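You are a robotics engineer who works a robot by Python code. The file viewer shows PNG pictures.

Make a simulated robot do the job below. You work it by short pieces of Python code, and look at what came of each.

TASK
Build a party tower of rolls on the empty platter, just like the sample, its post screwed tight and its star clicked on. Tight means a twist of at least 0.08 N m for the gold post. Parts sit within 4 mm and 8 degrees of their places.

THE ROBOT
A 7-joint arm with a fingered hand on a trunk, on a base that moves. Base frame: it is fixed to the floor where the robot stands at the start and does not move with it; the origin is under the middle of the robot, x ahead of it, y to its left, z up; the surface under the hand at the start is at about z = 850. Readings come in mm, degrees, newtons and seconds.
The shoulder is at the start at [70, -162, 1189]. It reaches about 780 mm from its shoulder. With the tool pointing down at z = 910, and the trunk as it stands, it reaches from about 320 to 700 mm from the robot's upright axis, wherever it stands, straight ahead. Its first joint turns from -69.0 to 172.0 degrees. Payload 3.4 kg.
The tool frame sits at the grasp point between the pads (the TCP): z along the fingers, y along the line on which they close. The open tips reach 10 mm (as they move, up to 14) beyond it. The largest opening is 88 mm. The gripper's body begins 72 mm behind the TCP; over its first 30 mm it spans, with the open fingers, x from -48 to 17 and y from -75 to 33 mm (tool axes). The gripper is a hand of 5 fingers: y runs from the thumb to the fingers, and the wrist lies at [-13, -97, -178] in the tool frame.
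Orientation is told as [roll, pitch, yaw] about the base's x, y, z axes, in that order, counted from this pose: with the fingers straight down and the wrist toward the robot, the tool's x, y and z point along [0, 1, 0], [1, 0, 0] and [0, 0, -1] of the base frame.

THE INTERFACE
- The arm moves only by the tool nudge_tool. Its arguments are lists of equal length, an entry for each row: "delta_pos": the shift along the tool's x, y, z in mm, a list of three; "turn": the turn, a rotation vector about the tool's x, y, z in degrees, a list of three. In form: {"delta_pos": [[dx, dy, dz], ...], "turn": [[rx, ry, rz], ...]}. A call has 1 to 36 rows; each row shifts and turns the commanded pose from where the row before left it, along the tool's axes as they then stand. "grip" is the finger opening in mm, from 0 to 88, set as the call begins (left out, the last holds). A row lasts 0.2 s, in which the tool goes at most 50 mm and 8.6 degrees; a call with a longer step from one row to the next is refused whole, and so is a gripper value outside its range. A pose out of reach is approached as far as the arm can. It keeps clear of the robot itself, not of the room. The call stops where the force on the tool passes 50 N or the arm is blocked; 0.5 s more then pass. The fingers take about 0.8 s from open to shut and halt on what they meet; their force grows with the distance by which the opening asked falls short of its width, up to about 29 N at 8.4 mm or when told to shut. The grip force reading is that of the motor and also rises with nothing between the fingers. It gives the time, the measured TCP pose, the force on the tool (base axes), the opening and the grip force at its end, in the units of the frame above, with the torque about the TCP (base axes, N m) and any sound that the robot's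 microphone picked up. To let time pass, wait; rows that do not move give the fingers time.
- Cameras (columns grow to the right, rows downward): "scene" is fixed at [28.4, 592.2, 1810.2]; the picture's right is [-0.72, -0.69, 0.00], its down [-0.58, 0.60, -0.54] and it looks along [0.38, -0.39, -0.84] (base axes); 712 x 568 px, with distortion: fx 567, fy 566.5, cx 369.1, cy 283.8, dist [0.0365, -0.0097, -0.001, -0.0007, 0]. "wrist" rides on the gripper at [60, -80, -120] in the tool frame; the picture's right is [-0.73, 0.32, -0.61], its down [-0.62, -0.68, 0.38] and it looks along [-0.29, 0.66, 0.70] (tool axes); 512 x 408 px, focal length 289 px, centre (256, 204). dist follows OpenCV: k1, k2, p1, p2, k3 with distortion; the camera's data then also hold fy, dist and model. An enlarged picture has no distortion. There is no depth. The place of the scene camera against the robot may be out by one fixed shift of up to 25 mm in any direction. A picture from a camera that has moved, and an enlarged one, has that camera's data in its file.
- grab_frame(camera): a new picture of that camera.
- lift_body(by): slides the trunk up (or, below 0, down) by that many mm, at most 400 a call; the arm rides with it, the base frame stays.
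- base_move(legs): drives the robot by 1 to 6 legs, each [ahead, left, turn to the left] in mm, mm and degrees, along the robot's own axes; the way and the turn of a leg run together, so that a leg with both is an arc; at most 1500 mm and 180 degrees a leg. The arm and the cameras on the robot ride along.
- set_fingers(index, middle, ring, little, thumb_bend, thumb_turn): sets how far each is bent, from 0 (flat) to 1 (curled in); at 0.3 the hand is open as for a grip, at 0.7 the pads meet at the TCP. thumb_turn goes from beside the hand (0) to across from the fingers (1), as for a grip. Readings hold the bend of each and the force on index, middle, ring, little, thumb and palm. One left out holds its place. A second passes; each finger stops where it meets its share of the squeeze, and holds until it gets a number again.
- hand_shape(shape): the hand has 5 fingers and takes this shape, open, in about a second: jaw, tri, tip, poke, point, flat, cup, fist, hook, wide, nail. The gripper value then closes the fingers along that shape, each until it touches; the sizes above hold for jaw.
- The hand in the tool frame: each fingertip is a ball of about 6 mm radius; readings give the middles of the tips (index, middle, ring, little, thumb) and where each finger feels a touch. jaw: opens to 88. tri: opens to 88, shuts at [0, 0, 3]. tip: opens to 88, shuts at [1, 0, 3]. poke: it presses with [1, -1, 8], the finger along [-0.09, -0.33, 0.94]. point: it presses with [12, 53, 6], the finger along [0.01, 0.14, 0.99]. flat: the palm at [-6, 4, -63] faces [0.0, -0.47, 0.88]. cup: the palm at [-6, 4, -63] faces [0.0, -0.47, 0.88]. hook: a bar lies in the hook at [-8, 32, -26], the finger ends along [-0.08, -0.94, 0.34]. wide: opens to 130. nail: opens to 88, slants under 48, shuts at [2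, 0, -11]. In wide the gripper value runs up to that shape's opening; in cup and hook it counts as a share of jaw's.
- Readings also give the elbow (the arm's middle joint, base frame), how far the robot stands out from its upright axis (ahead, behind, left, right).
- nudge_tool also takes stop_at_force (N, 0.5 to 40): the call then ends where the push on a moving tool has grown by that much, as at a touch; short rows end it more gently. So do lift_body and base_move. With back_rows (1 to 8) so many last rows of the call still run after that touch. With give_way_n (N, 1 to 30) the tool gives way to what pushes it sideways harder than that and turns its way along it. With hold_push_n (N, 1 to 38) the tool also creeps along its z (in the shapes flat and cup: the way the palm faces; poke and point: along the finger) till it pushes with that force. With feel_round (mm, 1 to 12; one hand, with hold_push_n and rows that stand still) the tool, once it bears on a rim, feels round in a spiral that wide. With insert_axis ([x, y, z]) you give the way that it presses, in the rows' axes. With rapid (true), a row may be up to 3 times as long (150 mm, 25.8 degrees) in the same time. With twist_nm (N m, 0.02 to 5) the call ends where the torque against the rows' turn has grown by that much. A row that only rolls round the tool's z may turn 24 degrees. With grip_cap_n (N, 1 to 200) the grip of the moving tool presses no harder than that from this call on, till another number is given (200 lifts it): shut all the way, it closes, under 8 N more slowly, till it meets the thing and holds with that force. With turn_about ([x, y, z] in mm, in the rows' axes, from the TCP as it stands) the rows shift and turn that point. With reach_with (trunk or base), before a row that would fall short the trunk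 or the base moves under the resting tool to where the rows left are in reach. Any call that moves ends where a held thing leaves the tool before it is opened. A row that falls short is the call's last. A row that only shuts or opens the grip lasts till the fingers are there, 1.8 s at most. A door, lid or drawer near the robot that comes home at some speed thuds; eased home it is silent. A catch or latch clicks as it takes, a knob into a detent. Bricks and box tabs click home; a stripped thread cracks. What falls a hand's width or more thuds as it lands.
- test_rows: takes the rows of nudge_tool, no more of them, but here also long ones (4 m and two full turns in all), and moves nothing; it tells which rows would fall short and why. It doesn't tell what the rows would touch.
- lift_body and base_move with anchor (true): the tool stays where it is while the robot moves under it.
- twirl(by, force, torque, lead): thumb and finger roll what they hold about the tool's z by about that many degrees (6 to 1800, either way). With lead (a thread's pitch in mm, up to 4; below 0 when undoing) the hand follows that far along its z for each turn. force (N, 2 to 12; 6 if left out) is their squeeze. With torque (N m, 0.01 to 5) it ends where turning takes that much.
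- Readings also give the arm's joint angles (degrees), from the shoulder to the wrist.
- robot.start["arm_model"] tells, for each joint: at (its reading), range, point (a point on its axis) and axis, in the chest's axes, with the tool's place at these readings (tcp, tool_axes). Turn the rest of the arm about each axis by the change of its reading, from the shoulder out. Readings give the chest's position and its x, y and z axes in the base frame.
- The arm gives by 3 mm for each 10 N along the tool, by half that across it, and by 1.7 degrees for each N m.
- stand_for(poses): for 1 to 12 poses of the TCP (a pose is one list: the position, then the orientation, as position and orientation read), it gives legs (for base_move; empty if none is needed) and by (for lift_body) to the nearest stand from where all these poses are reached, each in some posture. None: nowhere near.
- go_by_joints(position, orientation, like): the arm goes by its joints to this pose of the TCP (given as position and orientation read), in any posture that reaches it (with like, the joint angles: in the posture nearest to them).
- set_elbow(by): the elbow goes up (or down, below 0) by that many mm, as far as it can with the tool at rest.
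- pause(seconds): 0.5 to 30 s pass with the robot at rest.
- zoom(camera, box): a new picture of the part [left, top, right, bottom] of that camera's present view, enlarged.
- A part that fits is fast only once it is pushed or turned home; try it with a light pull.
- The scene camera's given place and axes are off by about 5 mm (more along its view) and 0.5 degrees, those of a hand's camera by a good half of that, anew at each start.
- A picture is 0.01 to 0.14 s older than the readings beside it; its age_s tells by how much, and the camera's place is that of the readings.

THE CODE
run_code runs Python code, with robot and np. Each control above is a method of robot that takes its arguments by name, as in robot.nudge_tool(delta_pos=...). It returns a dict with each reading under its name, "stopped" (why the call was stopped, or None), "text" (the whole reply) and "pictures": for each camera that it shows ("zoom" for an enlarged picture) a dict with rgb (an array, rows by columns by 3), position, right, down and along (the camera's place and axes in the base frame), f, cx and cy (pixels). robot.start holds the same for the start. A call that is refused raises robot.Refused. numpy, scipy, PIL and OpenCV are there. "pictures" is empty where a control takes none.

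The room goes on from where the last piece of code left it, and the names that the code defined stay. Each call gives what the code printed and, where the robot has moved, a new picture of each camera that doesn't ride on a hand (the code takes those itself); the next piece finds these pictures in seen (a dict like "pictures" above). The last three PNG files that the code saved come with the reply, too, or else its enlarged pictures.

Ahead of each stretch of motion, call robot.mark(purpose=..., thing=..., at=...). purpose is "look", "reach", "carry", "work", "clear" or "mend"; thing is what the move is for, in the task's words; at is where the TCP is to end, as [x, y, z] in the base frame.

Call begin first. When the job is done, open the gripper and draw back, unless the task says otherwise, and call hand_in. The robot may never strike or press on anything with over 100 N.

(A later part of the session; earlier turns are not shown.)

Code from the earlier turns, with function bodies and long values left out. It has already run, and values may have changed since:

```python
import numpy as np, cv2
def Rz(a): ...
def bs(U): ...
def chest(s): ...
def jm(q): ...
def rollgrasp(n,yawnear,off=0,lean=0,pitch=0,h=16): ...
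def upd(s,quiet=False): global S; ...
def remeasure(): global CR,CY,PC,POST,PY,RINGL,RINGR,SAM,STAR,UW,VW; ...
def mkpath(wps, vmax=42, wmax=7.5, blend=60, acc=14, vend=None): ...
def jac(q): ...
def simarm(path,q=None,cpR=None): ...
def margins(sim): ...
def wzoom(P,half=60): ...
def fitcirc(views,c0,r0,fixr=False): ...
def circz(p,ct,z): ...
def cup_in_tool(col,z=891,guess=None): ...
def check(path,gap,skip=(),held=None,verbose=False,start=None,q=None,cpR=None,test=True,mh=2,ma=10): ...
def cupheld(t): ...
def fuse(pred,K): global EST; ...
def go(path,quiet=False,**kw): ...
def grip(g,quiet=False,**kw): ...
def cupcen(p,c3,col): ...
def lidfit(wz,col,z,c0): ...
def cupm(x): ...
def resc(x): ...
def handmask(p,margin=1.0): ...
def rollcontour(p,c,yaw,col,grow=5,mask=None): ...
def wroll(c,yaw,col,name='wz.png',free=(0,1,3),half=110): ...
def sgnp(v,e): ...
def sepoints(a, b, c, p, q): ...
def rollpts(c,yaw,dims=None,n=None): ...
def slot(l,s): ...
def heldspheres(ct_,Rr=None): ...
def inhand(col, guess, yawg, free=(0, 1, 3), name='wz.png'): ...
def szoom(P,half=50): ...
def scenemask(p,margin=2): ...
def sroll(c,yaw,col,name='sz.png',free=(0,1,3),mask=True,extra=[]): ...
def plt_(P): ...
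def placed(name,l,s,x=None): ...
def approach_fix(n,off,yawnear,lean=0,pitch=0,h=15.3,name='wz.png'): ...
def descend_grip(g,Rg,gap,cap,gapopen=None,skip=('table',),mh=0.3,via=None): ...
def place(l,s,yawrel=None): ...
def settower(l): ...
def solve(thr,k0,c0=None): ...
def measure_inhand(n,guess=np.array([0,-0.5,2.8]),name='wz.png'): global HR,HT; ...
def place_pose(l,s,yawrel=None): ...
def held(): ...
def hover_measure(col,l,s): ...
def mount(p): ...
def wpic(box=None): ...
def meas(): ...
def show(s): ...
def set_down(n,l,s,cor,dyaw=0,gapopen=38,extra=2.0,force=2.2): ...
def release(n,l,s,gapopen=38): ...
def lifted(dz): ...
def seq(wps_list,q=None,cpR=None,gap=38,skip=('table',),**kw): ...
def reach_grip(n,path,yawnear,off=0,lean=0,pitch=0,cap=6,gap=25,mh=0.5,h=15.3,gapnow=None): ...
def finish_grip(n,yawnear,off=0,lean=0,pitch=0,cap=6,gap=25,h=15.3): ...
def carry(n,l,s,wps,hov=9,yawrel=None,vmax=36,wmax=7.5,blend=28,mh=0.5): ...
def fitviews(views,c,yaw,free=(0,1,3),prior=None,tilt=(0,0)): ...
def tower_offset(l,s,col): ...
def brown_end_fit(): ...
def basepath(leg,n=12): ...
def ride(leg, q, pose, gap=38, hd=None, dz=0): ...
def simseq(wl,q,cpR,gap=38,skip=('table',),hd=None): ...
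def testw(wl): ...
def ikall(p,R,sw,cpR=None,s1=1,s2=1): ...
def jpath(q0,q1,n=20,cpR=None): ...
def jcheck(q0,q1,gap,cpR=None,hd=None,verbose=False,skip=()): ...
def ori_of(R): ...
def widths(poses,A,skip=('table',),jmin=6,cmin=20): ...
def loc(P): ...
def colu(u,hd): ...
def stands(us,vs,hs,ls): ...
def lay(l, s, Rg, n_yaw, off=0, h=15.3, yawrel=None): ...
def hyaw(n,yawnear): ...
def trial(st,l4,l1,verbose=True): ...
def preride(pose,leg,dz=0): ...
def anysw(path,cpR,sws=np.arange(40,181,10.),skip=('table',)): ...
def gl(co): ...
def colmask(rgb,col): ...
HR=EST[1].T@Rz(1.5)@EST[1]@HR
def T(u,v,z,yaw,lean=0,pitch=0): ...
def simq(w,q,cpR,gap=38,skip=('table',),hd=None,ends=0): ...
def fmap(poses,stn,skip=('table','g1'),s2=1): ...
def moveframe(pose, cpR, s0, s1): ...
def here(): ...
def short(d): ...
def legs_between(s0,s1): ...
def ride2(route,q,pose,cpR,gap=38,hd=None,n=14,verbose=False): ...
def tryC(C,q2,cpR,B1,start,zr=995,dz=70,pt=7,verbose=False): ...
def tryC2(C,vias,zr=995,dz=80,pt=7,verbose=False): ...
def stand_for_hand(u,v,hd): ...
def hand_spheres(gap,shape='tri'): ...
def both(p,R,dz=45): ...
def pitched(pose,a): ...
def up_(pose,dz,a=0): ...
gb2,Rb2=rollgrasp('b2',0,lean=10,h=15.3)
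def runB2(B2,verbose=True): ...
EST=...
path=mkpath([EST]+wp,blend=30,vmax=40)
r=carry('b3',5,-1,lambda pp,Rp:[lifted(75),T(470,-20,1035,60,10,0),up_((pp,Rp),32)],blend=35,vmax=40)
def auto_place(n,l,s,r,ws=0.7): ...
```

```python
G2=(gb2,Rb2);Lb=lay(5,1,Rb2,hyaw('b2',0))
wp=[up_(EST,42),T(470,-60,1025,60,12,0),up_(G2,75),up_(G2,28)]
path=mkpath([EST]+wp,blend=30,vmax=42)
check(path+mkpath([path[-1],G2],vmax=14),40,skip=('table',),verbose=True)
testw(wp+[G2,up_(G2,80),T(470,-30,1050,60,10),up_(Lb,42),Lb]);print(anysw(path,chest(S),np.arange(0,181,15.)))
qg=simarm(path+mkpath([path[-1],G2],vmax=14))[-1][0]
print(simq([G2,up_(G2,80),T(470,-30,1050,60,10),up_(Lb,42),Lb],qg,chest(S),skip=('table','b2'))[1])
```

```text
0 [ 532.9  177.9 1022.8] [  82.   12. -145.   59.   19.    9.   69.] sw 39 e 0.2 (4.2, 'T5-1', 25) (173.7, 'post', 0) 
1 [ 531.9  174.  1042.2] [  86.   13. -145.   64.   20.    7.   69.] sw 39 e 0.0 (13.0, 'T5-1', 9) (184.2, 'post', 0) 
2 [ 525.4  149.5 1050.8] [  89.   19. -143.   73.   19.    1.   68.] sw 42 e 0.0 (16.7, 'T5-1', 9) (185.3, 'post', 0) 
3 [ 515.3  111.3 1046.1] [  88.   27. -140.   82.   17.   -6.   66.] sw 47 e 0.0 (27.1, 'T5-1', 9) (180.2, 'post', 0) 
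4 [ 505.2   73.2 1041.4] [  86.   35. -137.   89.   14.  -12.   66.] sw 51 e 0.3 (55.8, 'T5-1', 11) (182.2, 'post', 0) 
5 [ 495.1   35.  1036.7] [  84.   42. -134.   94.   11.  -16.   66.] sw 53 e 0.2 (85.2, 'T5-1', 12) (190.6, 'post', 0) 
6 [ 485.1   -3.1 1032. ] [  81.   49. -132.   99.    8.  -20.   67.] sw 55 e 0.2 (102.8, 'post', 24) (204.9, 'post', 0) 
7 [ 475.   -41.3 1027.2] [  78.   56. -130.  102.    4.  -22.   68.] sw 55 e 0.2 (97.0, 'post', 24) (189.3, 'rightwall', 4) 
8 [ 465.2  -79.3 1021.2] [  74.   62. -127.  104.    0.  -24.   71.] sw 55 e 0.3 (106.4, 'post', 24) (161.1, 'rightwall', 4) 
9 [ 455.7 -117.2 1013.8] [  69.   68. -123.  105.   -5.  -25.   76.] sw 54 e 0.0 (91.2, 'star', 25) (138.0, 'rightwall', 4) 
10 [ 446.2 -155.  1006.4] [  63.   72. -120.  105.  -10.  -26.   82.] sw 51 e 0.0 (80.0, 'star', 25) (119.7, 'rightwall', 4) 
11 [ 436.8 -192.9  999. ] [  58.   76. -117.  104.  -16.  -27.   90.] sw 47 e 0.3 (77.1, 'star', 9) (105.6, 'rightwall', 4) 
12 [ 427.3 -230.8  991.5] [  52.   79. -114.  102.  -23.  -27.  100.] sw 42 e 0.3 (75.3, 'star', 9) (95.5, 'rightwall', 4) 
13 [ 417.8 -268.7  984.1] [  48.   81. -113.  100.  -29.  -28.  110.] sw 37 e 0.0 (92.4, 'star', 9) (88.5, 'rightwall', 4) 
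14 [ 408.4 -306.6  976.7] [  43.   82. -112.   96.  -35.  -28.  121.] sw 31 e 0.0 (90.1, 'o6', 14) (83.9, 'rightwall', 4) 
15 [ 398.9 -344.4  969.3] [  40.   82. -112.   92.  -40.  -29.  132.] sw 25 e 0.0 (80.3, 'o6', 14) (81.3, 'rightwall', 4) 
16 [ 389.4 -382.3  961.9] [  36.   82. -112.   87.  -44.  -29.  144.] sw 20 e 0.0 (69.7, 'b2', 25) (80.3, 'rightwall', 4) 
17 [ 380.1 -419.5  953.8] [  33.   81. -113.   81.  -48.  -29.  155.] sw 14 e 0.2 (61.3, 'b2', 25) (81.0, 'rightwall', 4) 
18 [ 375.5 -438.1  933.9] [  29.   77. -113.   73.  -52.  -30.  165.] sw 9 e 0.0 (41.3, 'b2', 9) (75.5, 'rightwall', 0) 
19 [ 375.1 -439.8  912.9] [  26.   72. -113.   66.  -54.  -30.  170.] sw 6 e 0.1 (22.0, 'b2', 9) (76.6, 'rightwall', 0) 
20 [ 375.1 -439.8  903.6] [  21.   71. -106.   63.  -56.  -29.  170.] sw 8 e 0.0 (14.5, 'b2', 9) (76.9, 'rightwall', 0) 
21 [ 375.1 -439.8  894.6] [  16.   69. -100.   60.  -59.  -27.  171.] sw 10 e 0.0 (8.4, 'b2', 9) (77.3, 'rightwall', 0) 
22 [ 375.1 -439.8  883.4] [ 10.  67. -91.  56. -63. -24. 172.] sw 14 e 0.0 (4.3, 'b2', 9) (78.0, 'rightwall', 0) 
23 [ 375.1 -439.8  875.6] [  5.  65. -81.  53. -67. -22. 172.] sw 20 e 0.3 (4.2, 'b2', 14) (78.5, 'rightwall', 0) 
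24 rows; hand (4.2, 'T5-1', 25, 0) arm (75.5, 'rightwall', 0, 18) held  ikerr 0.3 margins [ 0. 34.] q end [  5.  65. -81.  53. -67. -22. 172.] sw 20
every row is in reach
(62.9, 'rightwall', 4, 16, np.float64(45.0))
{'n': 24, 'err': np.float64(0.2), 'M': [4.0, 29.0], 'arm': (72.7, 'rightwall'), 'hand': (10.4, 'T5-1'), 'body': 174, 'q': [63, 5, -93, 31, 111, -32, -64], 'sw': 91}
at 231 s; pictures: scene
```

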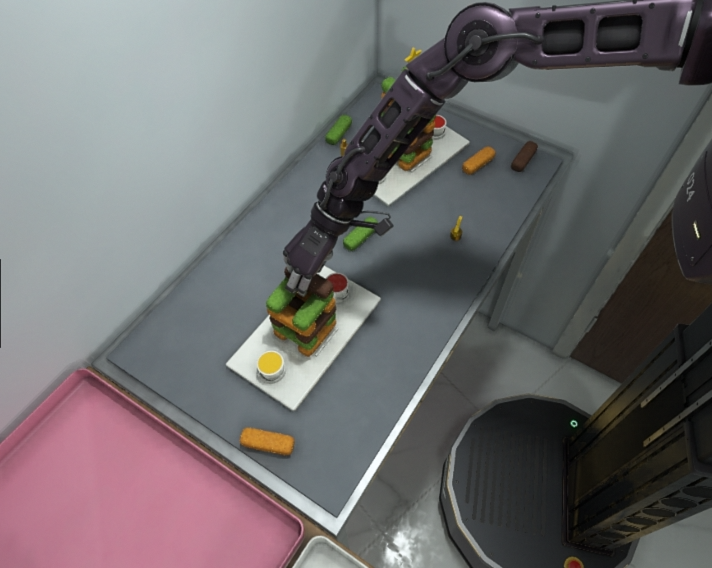

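```python
qn=np.array(S['joint angles']);cpn=chest(S);res=[]
for u_ in (400,470,510):
  for v_ in (-60,-220):
    for yw_ in (0,45,95):
      for ln_,pt_ in ((10,0),(-10,0),(25,0),(10,-15),(10,20)):
        wp=[up_(EST,42),T(u_,v_,1025,yw_,ln_,pt_),up_(G2,75),G2]
        q,d=simq([EST]+wp,qn,cpn,skip=('table','b2','T5-1'))
        if d['err']<1 and d['hand'][0]>15: res.append((jm(q),(u_,v_,yw_,ln_,pt_),d))
for x_ in sorted(res,key=lambda x:-x[0])[:12]: print(round(x_[0]),x_[1],short(x_[2]),x_[2]['hand'])
```

```text
51 (400, -60, 95, 10, 20) (26, 0.2, [2.0, 35.0], (71.6, 'rightwall'), 213, [3, 64, -77, 53, 111, 21, -9], 22) (16.7, 'T4-1')
50 (470, -60, 95, 10, 20) (25, 0.3, [2.0, 35.0], (74.8, 'rightwall'), 213, [10, 65, -90, 53, 114, 24, -6], 15) (16.8, 'T4-1')
49 (510, -220, 45, -10, 0) (23, 0.2, [1.0, 35.0], (74.7, 'rightwall'), 213, [10, 65, -91, 53, 115, 24, -5], 14) (16.8, 'T4-1')
49 (400, -220, 95, 25, 0) (30, 0.2, [2.0, 35.0], (70.7, 'rightwall'), 213, [11, 65, -92, 53, 115, 24, -5], 14) (16.6, 'T4-1')
49 (510, -60, 95, 10, 20) (25, 0.3, [2.0, 35.0], (74.9, 'rightwall'), 213, [12, 65, -94, 53, 115, 25, -5], 13) (16.7, 'T4-1')
48 (510, -220, 95, 25, 0) (29, 0.2, [2.0, 35.0], (74.2, 'rightwall'), 213, [13, 65, -95, 53, 116, 25, -4], 12) (16.8, 'T4-1')
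48 (470, -220, 95, 25, 0) (29, 0.2, [2.0, 35.0], (74.3, 'rightwall'), 213, [14, 65, -97, 53, 116, 26, -4], 11) (16.8, 'T4-1')
47 (470, -220, 45, -10, 0) (23, 0.2, [2.0, 35.0], (75.1, 'rightwall'), 213, [14, 64, -99, 53, 117, 26, -3], 10) (16.6, 'T4-1')
45 (470, -220, 45, 10, 20) (23, 0.3, [2.0, 35.0], (63.8, 'rightwall'), 213, [-21, 52, -16, 53, -27, -1, 90], 66) (16.6, 'T4-1')
45 (510, -60, 95, 25, 0) (25, 0.3, [2.0, 35.0], (64.2, 'rightwall'), 213, [-21, 52, -16, 53, -23, -1, 87], 66) (16.7, 'T4-1')
45 (470, -60, 95, 10, 0) (25, 0.2, [2.0, 35.0], (63.2, 'rightwall'), 213, [-21, 52, -16, 53, -11, -1, 74], 66) (16.7, 'T4-1')
44 (470, -220, 95, 10, -15) (29, 0.3, [0.0, 35.0], (62.2, 'rightwall'), 213, [-22, 52, -16, 53, -5, -1, 68], 66) (16.8, 'T4-1')
at 231 s; pictures: none, as the robot has not moved
```

```python
wp=[up_(EST,42),T(470,-60,1025,60,12,0),up_(G2,75),up_(G2,28)]
path=mkpath([EST]+wp,blend=30,vmax=42)
print(reach_grip('b2',path,0,lean=10,gapnow=40))
```

```text
24 rows; hand (4.2, 'T5-1', 25, 0) arm (75.5, 'rightwall', 0, 18) held  ikerr 0.3 margins [ 0. 34.] q end [  5.  65. -81.  53. -67. -22. 172.] sw 20
t 236.7 stop  | pos [456.3, -352.3, 902.2] tb [ 373.8 -438.8  902.2] ori [-10.0, -0.4, 11.1] | F [-0.2, -0.1, -0.3] gap 39.9 ff [0.1, 0.1, 0.0] False | q [22, 71, -108, 64, -54, -30, 169] sw 7 cz 1456.7
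   err [-1.2  0.5 -2. ] [0.08, -0.43, -0.13]
wrist sees b2 off by (tool) [ 2.1 -0.8 -0.4] yaw -0.4 e 0.18 187
4 rows; hand (4.1, 'b2', 14, 2) arm (78.1, 'rightwall', 0, 0) held  ikerr 0.2 margins [ 0. 39.] q end [  9.  64. -88.  53. -64. -23. 172.] sw 17
t 239.3 stop  | pos [457.3, -351.0, 875.9] tb [ 375.1 -437.8  875.9] ori [-10.0, 0.0, 11.1] | F [0.4, -0.9, 0.5] gap 27.1 ff [2.2, 3.3, 4.9] False | q [15, 65, -99, 55, -60, -26, 173] sw 11 cz 1456.7
    mean force [-0.02, 0.0, 0.06]
    touch [[7.0, 14.7, 3.0], [-7.8, 15.1, 3.2], None, None, [-0.4, -15.7, 3.7]]
in hand [ 0.9 -0.3  2.3] yaw -1.5 e 0.21 114
True
at 239 s; pictures: scene, wz.png
```

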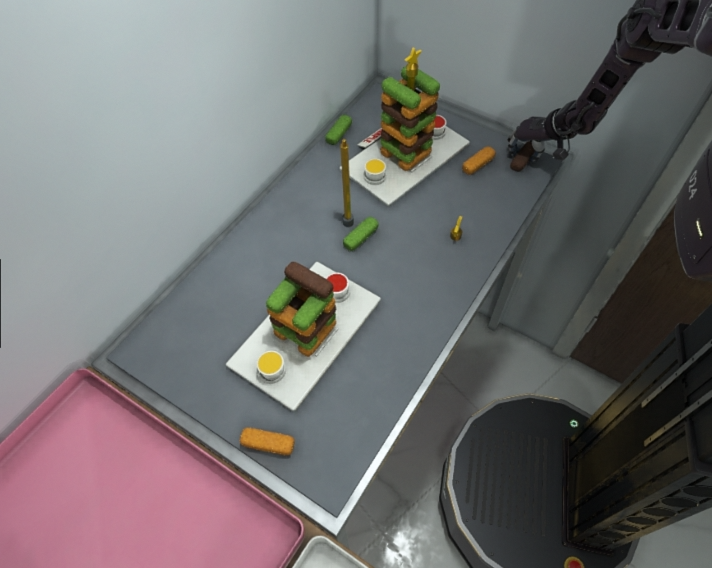

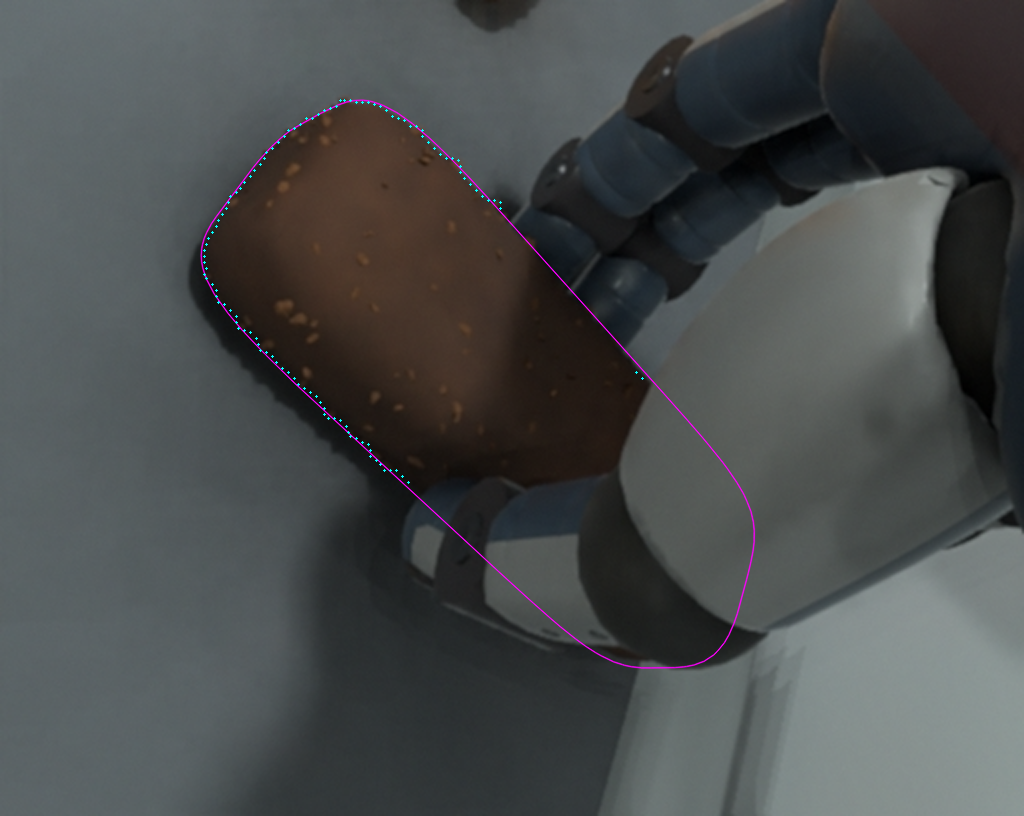

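```python
HR=EST[1].T@Rz(1.0)@EST[1]@HR
qn=np.array(S['joint angles']);cpn=chest(S);Lb=place_pose(5,1);res=[]
for u_ in (440,490):
  for yw_ in (10,35,60,85):
    for ln_,pt_ in ((10,0),(10,15),(0,10)):
        wp=[lifted(75),T(u_,-40,1050,yw_,ln_,pt_),up_((Lb[0]+bs([-10,-70,0]),Lb[1]),46),up_(Lb,42),Lb]
        q,d=simq([EST]+wp,qn,cpn,gap=29,skip=('table',))
        if d['err']<1: print((u_,yw_,ln_,pt_),short(d),d['hand'])
```

```text
(440, 10, 10, 0) (29, 0.2, [1.0, 25.0], (75.5, 'rightwall'), 170, [63, 2, -97, 25, 119, -33, -70], 88) (13.0, 'T4-1')
(440, 10, 10, 15) (29, 0.3, [1.0, 20.0], (75.5, 'rightwall'), 174, [71, -3, -146, 25, 6, 28, 90], 38) (13.0, 'T4-1')
(440, 10, 0, 10) (29, 0.2, [0.0, 20.0], (74.9, 'rightwall'), 174, [71, -3, -147, 25, 6, 28, 89], 37) (13.0, 'T4-1')
(440, 35, 10, 0) (26, 0.3, [1.0, 25.0], (74.8, 'rightwall'), 170, [63, 2, -97, 25, 120, -33, -70], 87) (13.0, 'T4-1')
(440, 35, 10, 15) (26, 0.3, [1.0, 21.0], (74.7, 'rightwall'), 174, [71, -2, -143, 25, 1, 28, 91], 41) (13.0, 'T4-1')
(440, 35, 0, 10) (26, 0.3, [0.0, 20.0], (74.1, 'rightwall'), 174, [71, -3, -147, 25, 7, 28, 89], 37) (13.0, 'T4-1')
(440, 60, 10, 0) (24, 0.3, [0.0, 20.0], (74.1, 'rightwall'), 174, [71, -3, -147, 25, 7, 28, 89], 37) (13.0, 'T4-1')
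(440, 60, 10, 15) (24, 0.3, [0.0, 20.0], (73.9, 'rightwall'), 174, [71, -3, -147, 25, 6, 28, 89], 37) (13.0, 'T4-1')
(440, 60, 0, 10) (24, 0.3, [0.0, 20.0], (73.4, 'rightwall'), 174, [71, -3, -146, 25, 6, 28, 90], 38) (13.0, 'T4-1')
(440, 85, 10, 0) (25, 0.2, [0.0, 20.0], (73.5, 'rightwall'), 174, [71, -3, -147, 25, 6, 28, 89], 37) (13.0, 'T4-1')
(490, 10, 10, 0) (29, 0.3, [1.0, 25.0], (76.1, 'rightwall'), 170, [63, 2, -97, 25, 120, -33, -70], 87) (13.0, 'T4-1')
(490, 10, 10, 15) (30, 0.2, [0.0, 20.0], (76.2, 'rightwall'), 174, [71, -3, -147, 25, 6, 28, 89], 37) (13.0, 'T4-1')
(490, 10, 0, 10) (29, 0.3, [0.0, 20.0], (75.8, 'rightwall'), 174, [71, -3, -147, 25, 6, 28, 89], 37) (13.0, 'T4-1')
(490, 35, 10, 0) (26, 0.3, [1.0, 25.0], (75.9, 'rightwall'), 170, [63, 2, -96, 25, 118, -33, -70], 88) (13.0, 'T4-1')
(490, 35, 10, 15) (26, 0.3, [0.0, 20.0], (75.8, 'rightwall'), 174, [71, -3, -147, 25, 6, 28, 89], 37) (13.0, 'T4-1')
(490, 35, 0, 10) (26, 0.2, [0.0, 20.0], (75.4, 'rightwall'), 174, [71, -3, -147, 25, 7, 28, 89], 37) (13.0, 'T4-1')
(490, 60, 10, 0) (24, 0.3, [0.0, 20.0], (75.5, 'rightwall'), 174, [71, -3, -147, 25, 6, 28, 89], 37) (13.0, 'T4-1')
(490, 60, 10, 15) (24, 0.3, [0.0, 20.0], (75.2, 'rightwall'), 174, [71, -3, -146, 25, 6, 28, 90], 38) (13.0, 'T4-1')
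(490, 60, 0, 10) (24, 0.3, [1.0, 21.0], (74.8, 'rightwall'), 174, [71, -2, -140, 25, -3, 28, 93], 44) (13.0, 'T4-1')
(490, 85, 10, 0) (25, 0.3, [0.0, 20.0], (74.9, 'rightwall'), 174, [71, -3, -147, 25, 6, 28, 89], 37) (13.0, 'T4-1')
at 239 s; pictures: none, as the robot has not moved
```

```python
r=carry('b2',5,1,lambda pp,Rp:[lifted(75),T(480,-40,1050,58,10,0),up_((pp+bs([-10,-70,0]),Rp),46),up_((pp,Rp),42)],blend=30,vmax=40);print(r)
```

```text
26 rows; hand (13.7, 'T4-1', 9, 25) arm (74.9, 'rightwall', 4, 5) held [(1.3, 'T4+1', 0, 25), (9.3, 'T4+1', 0, 24)] ikerr 0.3 margins [ 0. 20.] q end [  72.   -3. -147.   26.    6.   27.   90.] sw 37
t 245.8 stop  | pos [479.0, 339.3, 1023.0] tb [ 538.7  233.2 1023. ] ori [-10.1, -0.1, 100.8] | F [0.9, -0.1, -0.2] gap 26.7 ff [1.8, 3.4, 5.3] False | q [75, 1, -140, 34, -5, 23, 95] sw 44 cz 1457.2
    touch [[8.1, 14.7, 3.0], [-6.7, 15.4, 3.0], None, None, [-0.5, -15.8, 3.5]]
   err [ 0.5 -1.9  0.7] [0.09, -0.12, -0.2]
vs slot: kin [0.1, -1.1, -0.1] wrist [0.0, 0.3, 2.4] 0.4 166 tilt 2.5 scene [2.6, -0.5, 0.4] 0.12 114 height 9.4
(array([ 0.1, -1.1, -0.1]), array([0. , 0.3, 2.4]), array([ 2.6, -0.5,  0.4]))
at 246 s; pictures: scene, wz.png, sz.png
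```

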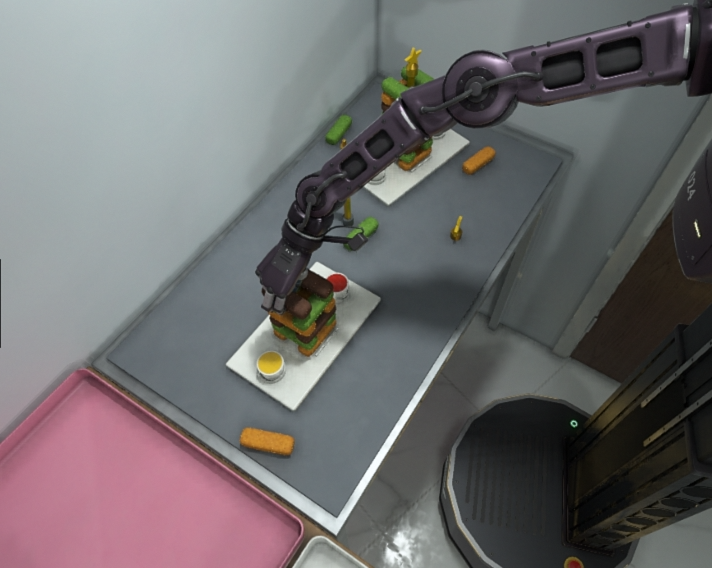

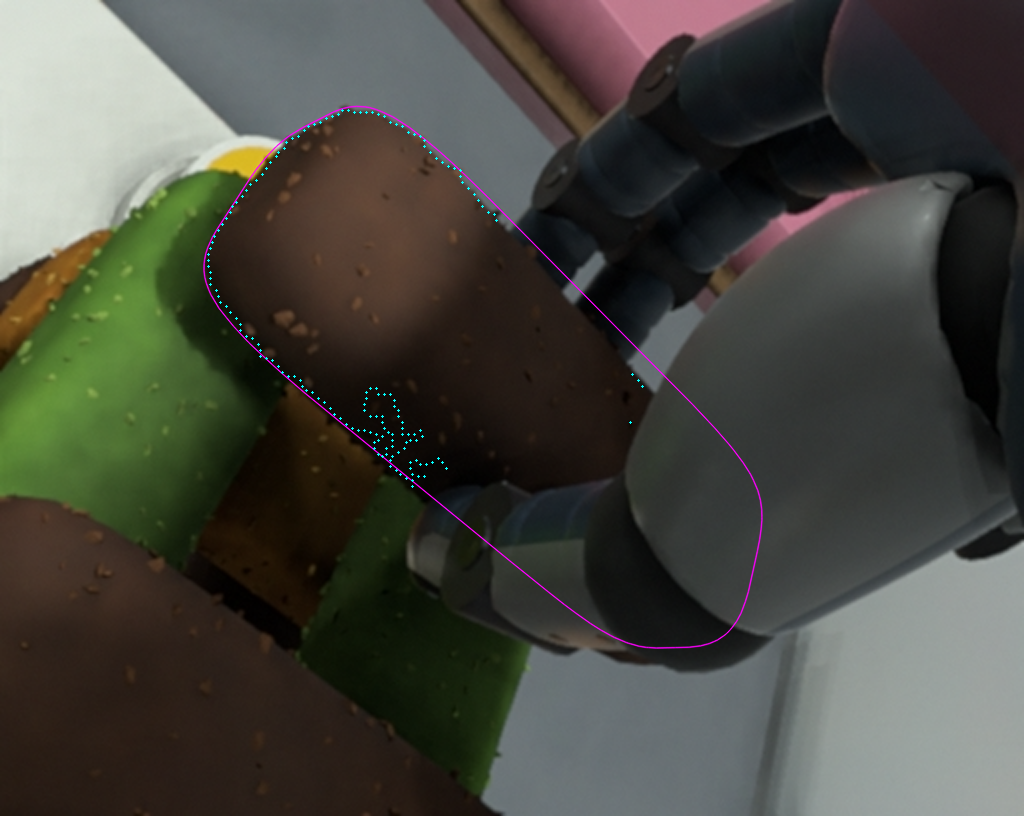

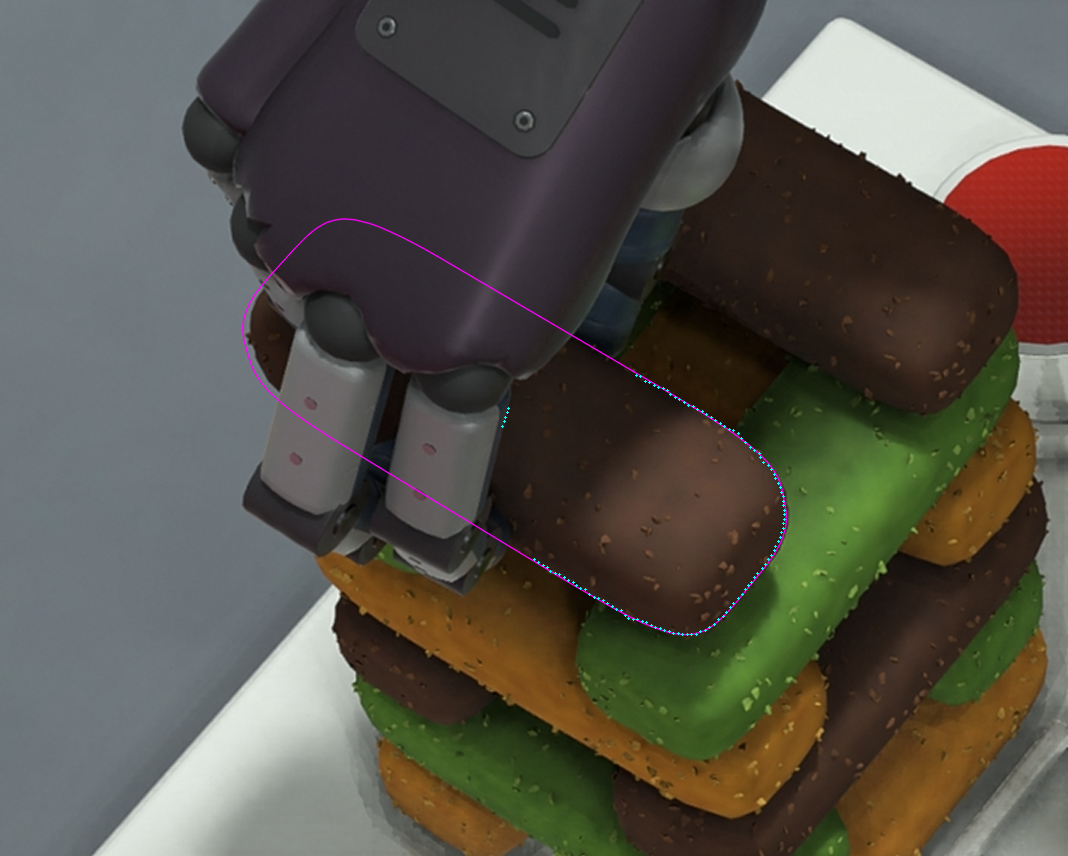

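```python
r=(r[0],np.array([0.1,-1.0,0.0]),r[2]);print(auto_place('b2',5,1,r));show(S)
```

```text
down: stopped height -0.2 [-1.0, 0.0, 0.2] [1.9, 3.6, 0.0, 0.0, 5.4, 0.0]
released: vs slot [0.1 0. ] -0.3 e 0.12 135 gap 38.5 [0.0, 0.0, 0.1, 0.0, 0.1, 0.0]
True
t 249.4 stop  | pos [476.4, 341.0, 1012.3] tb [ 536.5  235.4 1012.3] ori [-10.1, -0.1, 100.8] | F [0.3, 1.3, -0.1] gap 38.5 ff [0.0, 0.0, 0.1] False | q [72, 1, -135, 31, -12, 24, 97] sw 49 cz 1455.9
    mean force [0.16, 0.03, -0.12]
at 249 s; pictures: scene, sz.png
```

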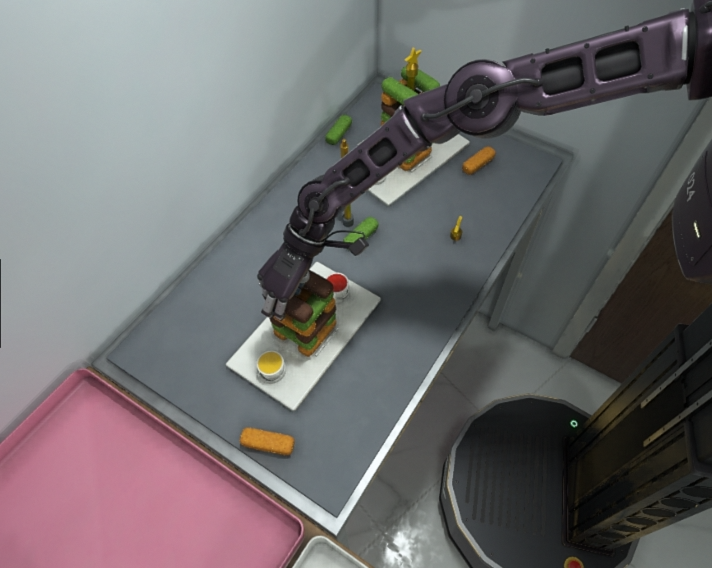

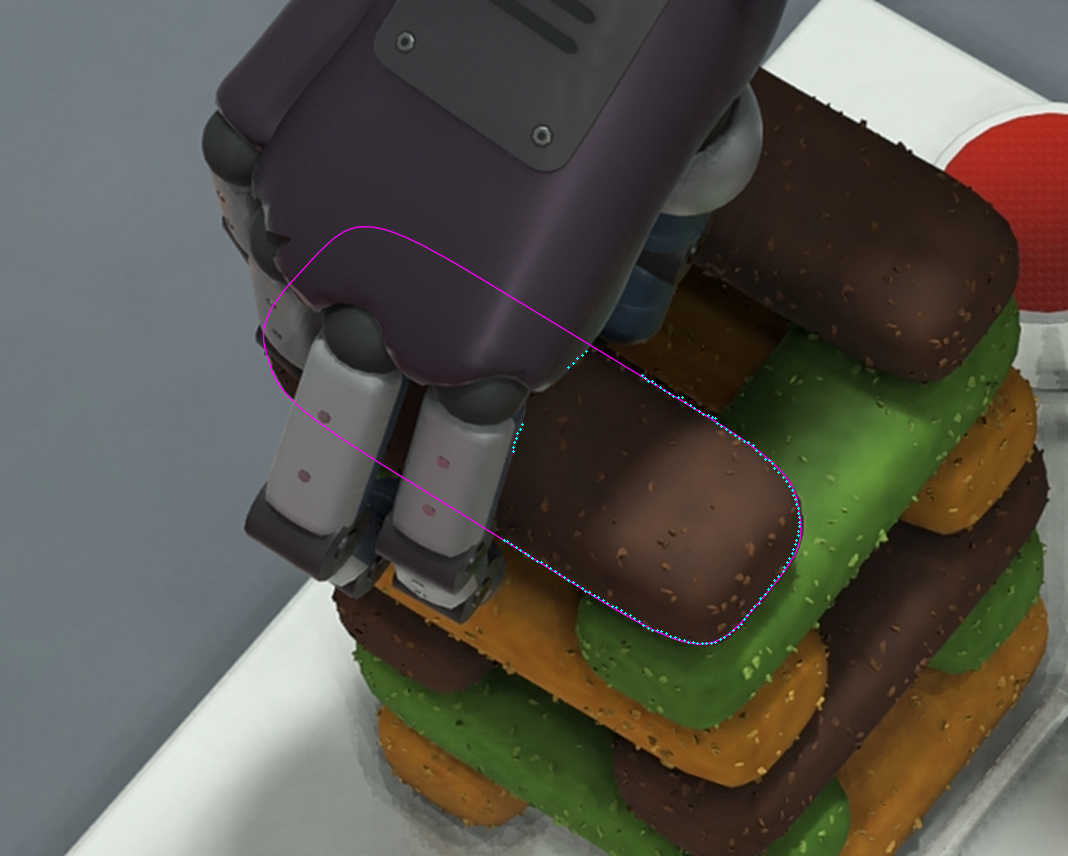

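```python
print(POST,STAR,SAM)
AS=stands(range(-120,121,20),range(-40,176,30),range(-30,91,15),[262])
def W1(poses,skip=('table',),A=None): return widths(poses,AS if A is None else A,skip=skip).min(1)
cur=np.array([[*here(),262]])
for sl in (1,-1):
    for pt in (8,12):
        go6,Ro6=rollgrasp('o6',-15,pitch=pt,h=15.3);L=lay(6,sl,Ro6,hyaw('o6',-15))
        print('o6 slot',sl,'pitch',pt,widths([L,up_(L,15),up_(L,35,6)],cur,jmin=3))
    for yn in (111,-69):
        for pt,ln in ((8,0),(8,12),(8,-12)):
            g5_,R5_=rollgrasp('o5',yn,pitch=pt,lean=ln,h=15.3);L=lay(6,sl,R5_,hyaw('o5',yn))
            w1=W1(both(g5_,R5_,80),('table','o5'));w2=W1([L,up_(L,15),up_(L,35,6)]);scr=np.minimum(w1,w2)*10+(w1+w2)/2-(AS[:,0]<-100)*15
            print('o5 slot',sl,yn,pt,ln,[(AS[i,:3].astype(int).tolist(),int(w1[i]),int(w2[i])) for i in np.argsort(-scr)[:5]])
```

```text
[618.1  67.2] [426.8 -68.9] [ 661.5 -166.5]
o6 slot 1 pitch 8 [[14 14 14]]
o6 slot 1 pitch 12 [[14 14 14]]
o5 slot 1 111 8 0 [([0, 140, 75], 11, 11), ([0, 170, 60], 10, 14), ([0, 170, 75], 12, 10), ([0, 80, 90], 12, 10), ([20, 140, 75], 11, 10)]
o5 slot 1 111 8 12 [([-60, 170, 75], 11, 11), ([0, 170, 90], 11, 9), ([-40, 140, 90], 11, 9), ([-60, 170, 90], 11, 9), ([-40, 170, 90], 10, 9)]
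o5 slot 1 111 8 -12 [([60, 170, 60], 9, 11), ([40, 170, 60], 8, 14), ([60, 110, 75], 11, 8), ([80, 170, 60], 10, 8), ([60, 140, 60], 10, 8)]
o5 slot 1 -69 8 0 [([-100, -10, 60], 0, 14), ([-100, -10, 45], 0, 14), ([-100, -10, 75], 0, 14), ([-100, 20, 30], 0, 14), ([-100, -10, 30], 0, 14)]
o5 slot 1 -69 8 12 [([40, 170, 90], 1, 4), ([-100, 50, 30], 0, 14), ([-60, 80, 15], 0, 14), ([-80, 140, 15], 0, 14), ([-80, 110, 15], 0, 14)]
o5 slot 1 -69 8 -12 [([80, 170, 90], 1, 2), ([60, 170, 90], 1, 2), ([100, 170, 90], 1, 1), ([-20, 110, 60], 0, 14), ([-20, 50, 15], 0, 14)]
o6 slot -1 pitch 8 [[14  9  6]]
o6 slot -1 pitch 12 [[12  9  5]]
o5 slot -1 111 8 0 [([-20, 170, 75], 10, 8), ([0, 170, 75], 12, 7), ([0, 110, 90], 13, 6), ([-20, 140, 90], 11, 6), ([0, 140, 90], 11, 5)]
o5 slot -1 111 8 12 [([-60, 170, 90], 11, 9), ([-40, 170, 90], 10, 7), ([-40, 140, 90], 11, 4), ([-20, 170, 90], 9, 4), ([-60, 170, 75], 11, 3)]
o5 slot -1 111 8 -12 [([60, 170, 60], 9, 6), ([40, 170, 60], 8, 6), ([60, 140, 75], 10, 4), ([60, 140, 60], 10, 4), ([80, 170, 45], 10, 4)]
o5 slot -1 -69 8 0 [([-100, -40, 30], 0, 14), ([-100, 20, 15], 0, 14), ([-60, 110, 0], 0, 14), ([-60, 140, 0], 0, 14), ([-100, 50, 15], 0, 14)]
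o5 slot -1 -69 8 12 [([-100, 170, 0], 0, 13), ([-100, 140, 0], 0, 12), ([-100, 50, 15], 0, 11), ([-80, 170, 0], 0, 11), ([-80, 140, 0], 0, 11)]
o5 slot -1 -69 8 -12 [([-20, 170, 0], 0, 14), ([-60, 170, 45], 0, 14), ([-40, 140, 0], 0, 14), ([-40, 140, 15], 0, 14), ([-40, 140, 45], 0, 14)]
at 249 s; pictures: none, as the robot has not moved
```

```python
qn=np.array(S['joint angles']);cpn=chest(S)
go6,Ro6=rollgrasp('o6',-15,pitch=8,h=15.3);O6=(go6,Ro6)
for via in [T(470,-60,1030,50,5,0),T(470,-60,1030,70,10,0),T(470,-60,1030,30,0,10)]:
    wp=[up_(EST,45),T(520,130,1058,80,10,0),via,up_(O6,75),O6]
    q,d=simq([EST]+wp,qn,cpn,skip=('table','o6'));print(short(d),d['hand'])
    for sl in (1,-1):
        L=lay(6,sl,Ro6,hyaw('o6',-15));w2=[up_(O6,75),T(475,-50,1055,-5,0,16),up_((L[0]+bs([-10,-80,0]),L[1]),28,8),up_(L,22,4),L]
        q2,d2=simq([O6]+w2,q,cpn,gap=29,skip=('table','o6'));print('    ',sl,short(d2),d2['hand'],end=' ');testw(wp+w2)
```

```text
(23, 0.3, [0.0, 19.0], (112.5, 'rightwall'), 188, [24, 58, -99, 51, -43, -27, 171], 27) (3.7, 'T5+1')
     1 (21, 0.2, [0.0, 28.0], (101.2, 'rightwall'), 165, [56, 5, -79, 52, 11, -65, 87], 111) (13.9, 'T5+1') every row is in reach
     -1 (21, 0.2, [0.0, 24.0], (101.2, 'rightwall'), 135, [35, 1, -47, 69, -17, -75, 70], 151) (12.1, 'T5-1') every row is in reach
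(25, 0.2, [0.0, 25.0], (108.1, 'rightwall'), 188, [24, 58, -100, 51, -43, -27, 172], 26) (3.8, 'T5+1')
     1 (21, 0.2, [0.0, 28.0], (101.6, 'rightwall'), 164, [55, 5, -78, 52, 11, -65, 87], 112) (13.9, 'T5+1') every row is in reach
     -1 (21, 0.3, [0.0, 24.0], (101.6, 'rightwall'), 135, [35, 1, -47, 69, -17, -75, 70], 151) (12.1, 'T5-1') every row is in reach
(24, 0.2, [0.0, 16.0], (115.7, 'rightwall'), 188, [24, 58, -100, 51, -43, -27, 172], 26) (3.8, 'T5+1')
     1 (21, 0.2, [0.0, 28.0], (101.6, 'rightwall'), 164, [55, 5, -78, 52, 11, -65, 87], 112) (13.9, 'T5+1') every row is in reach
     -1 (21, 0.3, [0.0, 24.0], (101.6, 'rightwall'), 135, [35, 1, -47, 69, -17, -75, 70], 150) (12.1, 'T5-1') every row is in reach
at 249 s; pictures: scene
```

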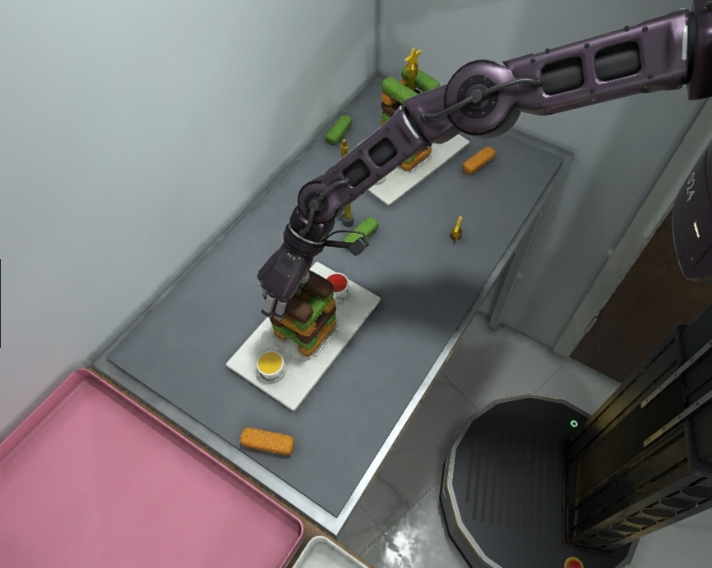

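```python
wp=[up_(EST,48),T(520,130,1060,80,10,0),T(470,-60,1030,60,8,0),up_(O6,75),up_(O6,28)]
path=mkpath([EST]+wp,blend=28,vmax=42)
print(reach_grip('o6',path,-15,pitch=8,gapnow=40))
```

```text
26 rows; hand (3.7, 'o6', 25, 24) arm (110.6, 'rightwall', 4, 18) held  ikerr 0.3 margins [ 0. 21.] q end [ 24.  58. -99.  51. -43. -27. 171.] sw 27
t 255.2 stop  | pos [523.9, -268.8, 906.0] tb [ 457.2 -371.1  906. ] ori [0.1, -7.9, -3.2] | F [-0.2, 0.0, 0.8] gap 39.1 ff [0.1, 0.0, 0.0] False | q [27, 65, -100, 64, -35, -31, 161] sw 28 cz 1456.2
   err [-1.9  0.5  1.9] [0.1, 0.01, -0.09]
wrist sees o6 off by (tool) [ 0.9 -1.9 -0.3] yaw 0.2 e 0.16 177
4 rows; hand (3.2, 'o6', 25, 2) arm (125.8, 'rightwall', 4, 0) held  ikerr 0.2 margins [ 3. 47.] q end [ 24.  58. -99.  52. -41. -28. 169.] sw 27
t 257.5 stop  | pos [526.4, -267.5, 876.2] tb [ 459.9 -370.3  876.2] ori [0.1, -7.9, -3.2] | F [1.0, 0.5, 0.1] gap 29.1 ff [2.5, 2.5, 5.2] False | q [20, 59, -90, 54, -41, -27, 164] sw 33 cz 1453.3
    mean force [-0.15, -0.09, 0.05]
    touch [[7.3, 16.4, 3.0], [-7.3, 16.1, 1.9], None, None, [0.6, -15.6, 3.3]]
in hand [ 0.  -0.1  2.8] yaw -0.6 e 0.13 108
True
at 257 s; pictures: scene, wz.png
```

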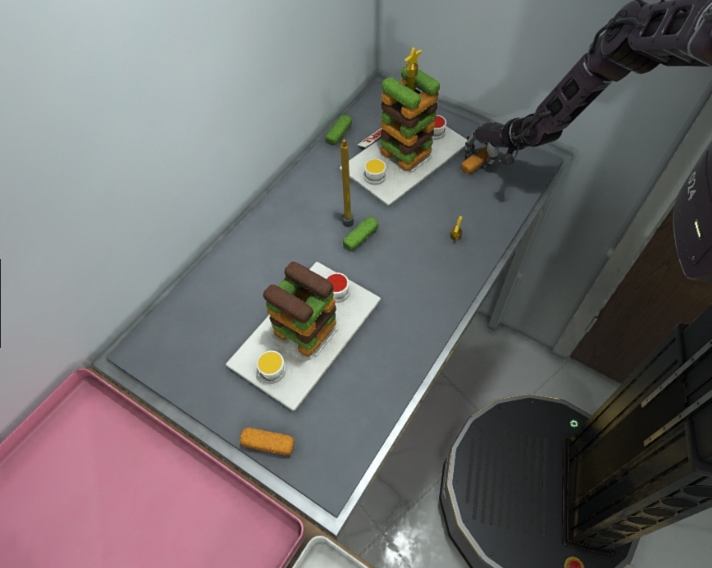

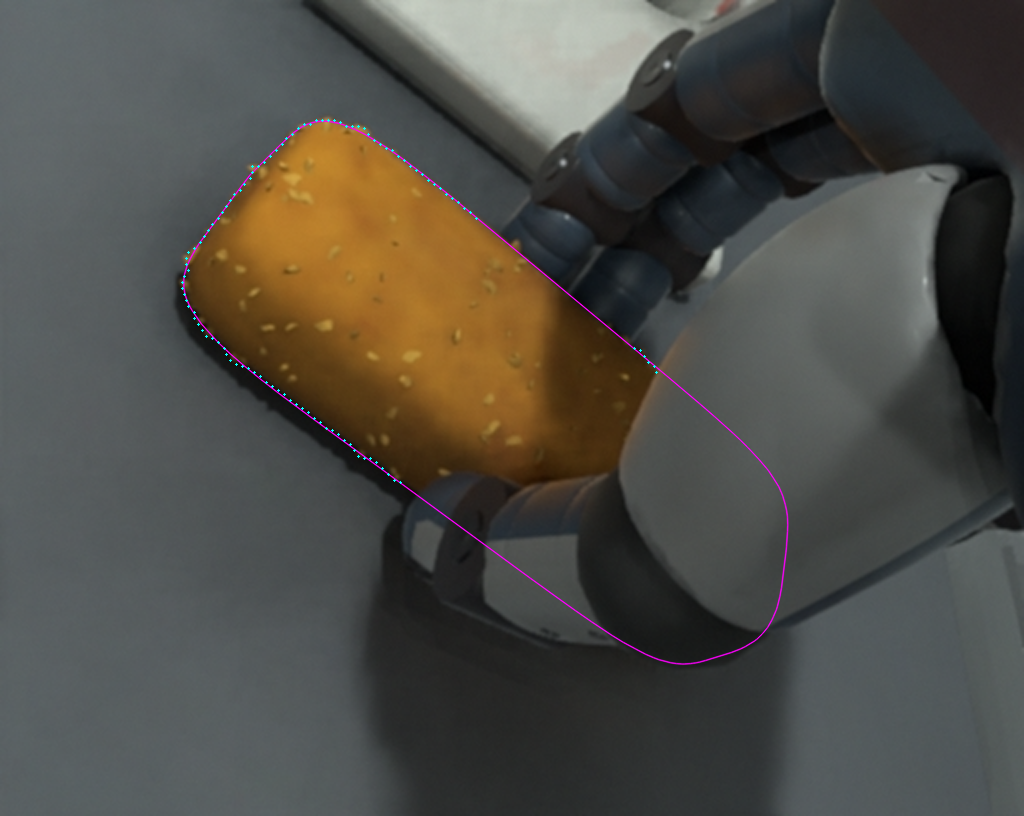

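```python
r=carry('o6',6,-1,lambda pp,Rp:[lifted(75),T(482,-50,1055,-5,0,17),up_((pp+bs([-5,-80,0]),Rp),28,9),up_((pp,Rp),22,4)],blend=32,vmax=40);print(r)
```

```text
23 rows; hand (13.0, 'T5-1', 14, 22) arm (93.6, 'rightwall', 4, 4) held [(1.3, 'T5+1', 16, 22), (9.3, 'T5+1', 16, 21)] ikerr 0.2 margins [ 0. 25.] q end [ 37.   2. -51.  68. -14. -76.  72.] sw 147
t 262.9 stop  | pos [452.3, 305.8, 1045.1] tb [ 505.6  206.  1045.1] ori [0.0, -8.0, 11.0] | F [0.2, 0.4, -0.4] gap 27.9 ff [2.4, 2.4, 4.8] False | q [32, -2, -41, 71, -21, -75, 64] sw 158 cz 1453.7
    touch [[7.7, 15.9, 2.6], [-6.8, 15.5, 3.5], None, None, [1.1, -15.6, 3.4]]
   err [-1.7 -0.6 -2.4] [-0.07, 0.01, -0.06]
vs slot: kin [-1.1, -0.2, -0.0] wrist [-2.0, 1.3, -0.2] 0.32 119 tilt -5.6 scene [-0.6, 1.3, -0.0] 0.21 150 height 7.6
(array([-1.1, -0.2, -0. ]), array([-2. ,  1.3, -0.2]), array([-0.6,  1.3, -0. ]))
at 263 s; pictures: scene, wz.png, sz.png
```

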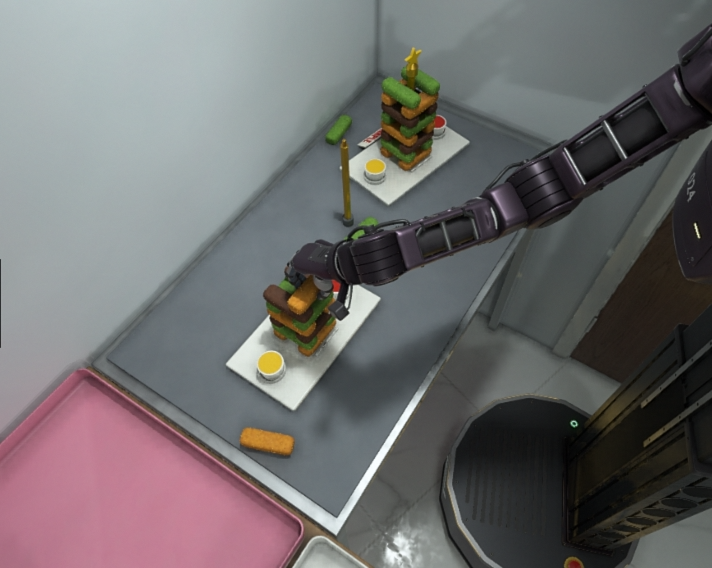

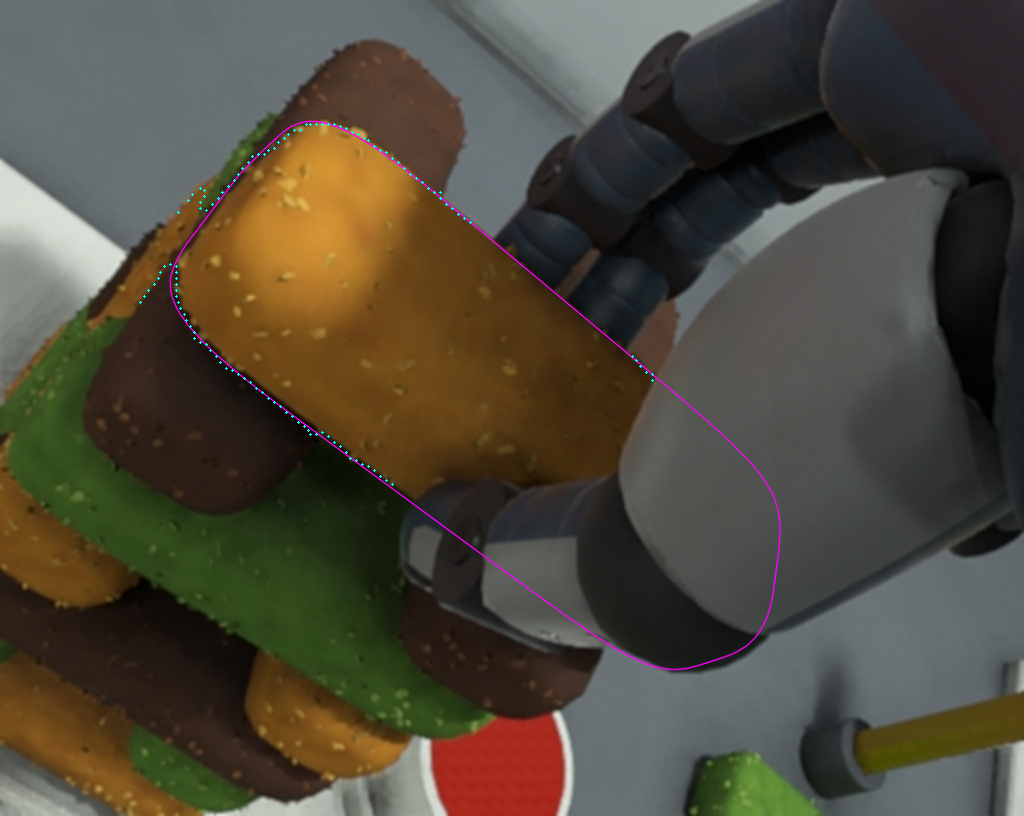

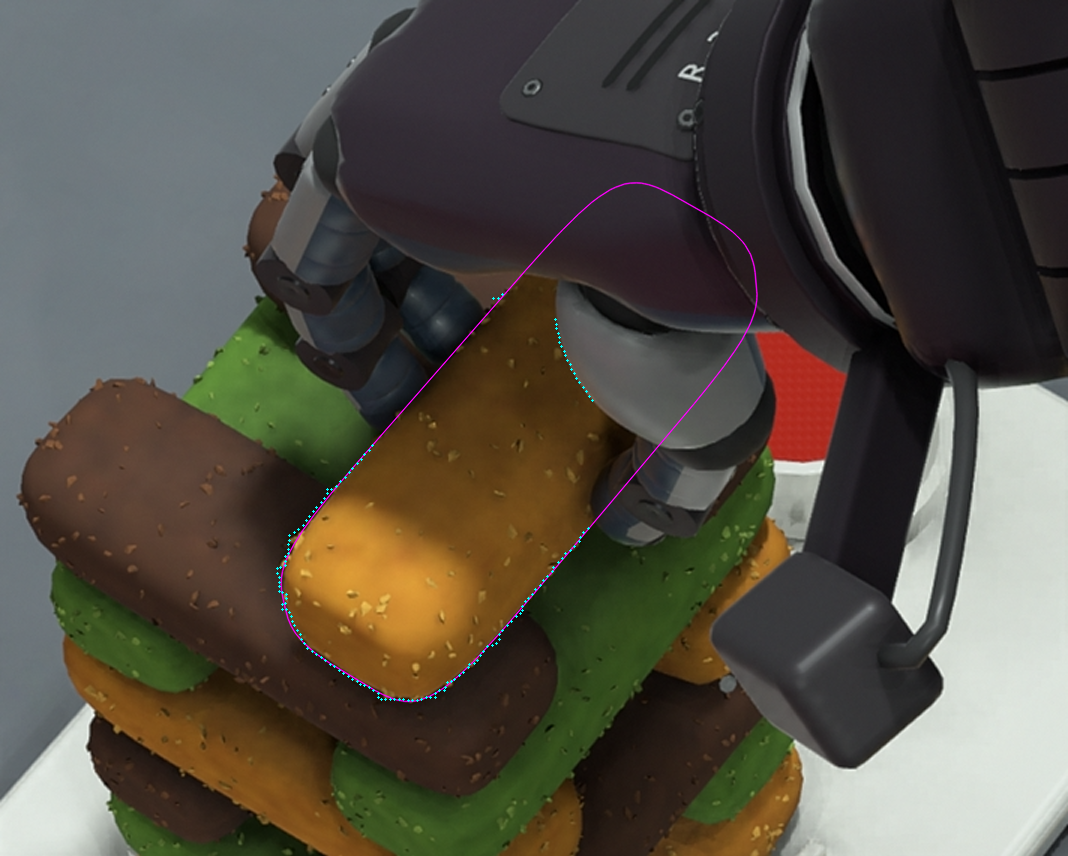

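```python
r=(r[0],np.array([-1.4,0.6,-0.1]),r[2]);print(auto_place('o6',6,-1,r));show(S)
```

```text
down: stopped height -0.6 [-0.3, 0.3, 0.1] [2.5, 2.7, 0.0, 0.0, 5.3, 0.1]
released: vs slot [ 0.6 -0.7] 0.6 e 0.18 151 gap 36.5 [0.0, 0.0, 0.0, 0.0, 0.0, 0.0]
True
t 265.7 stop  | pos [454.8, 305.7, 1037.3] tb [ 508.1  205.3 1037.3] ori [0.0, -8.0, 11.0] | F [0.6, 0.6, -0.2] gap 36.5 ff [0.0, 0.0, 0.0] False | q [32, -2, -41, 69, -21, -74, 65] sw 158 cz 1453.7
    mean force [-0.03, 0.0, 0.16]
at 266 s; pictures: scene, sz.png
```

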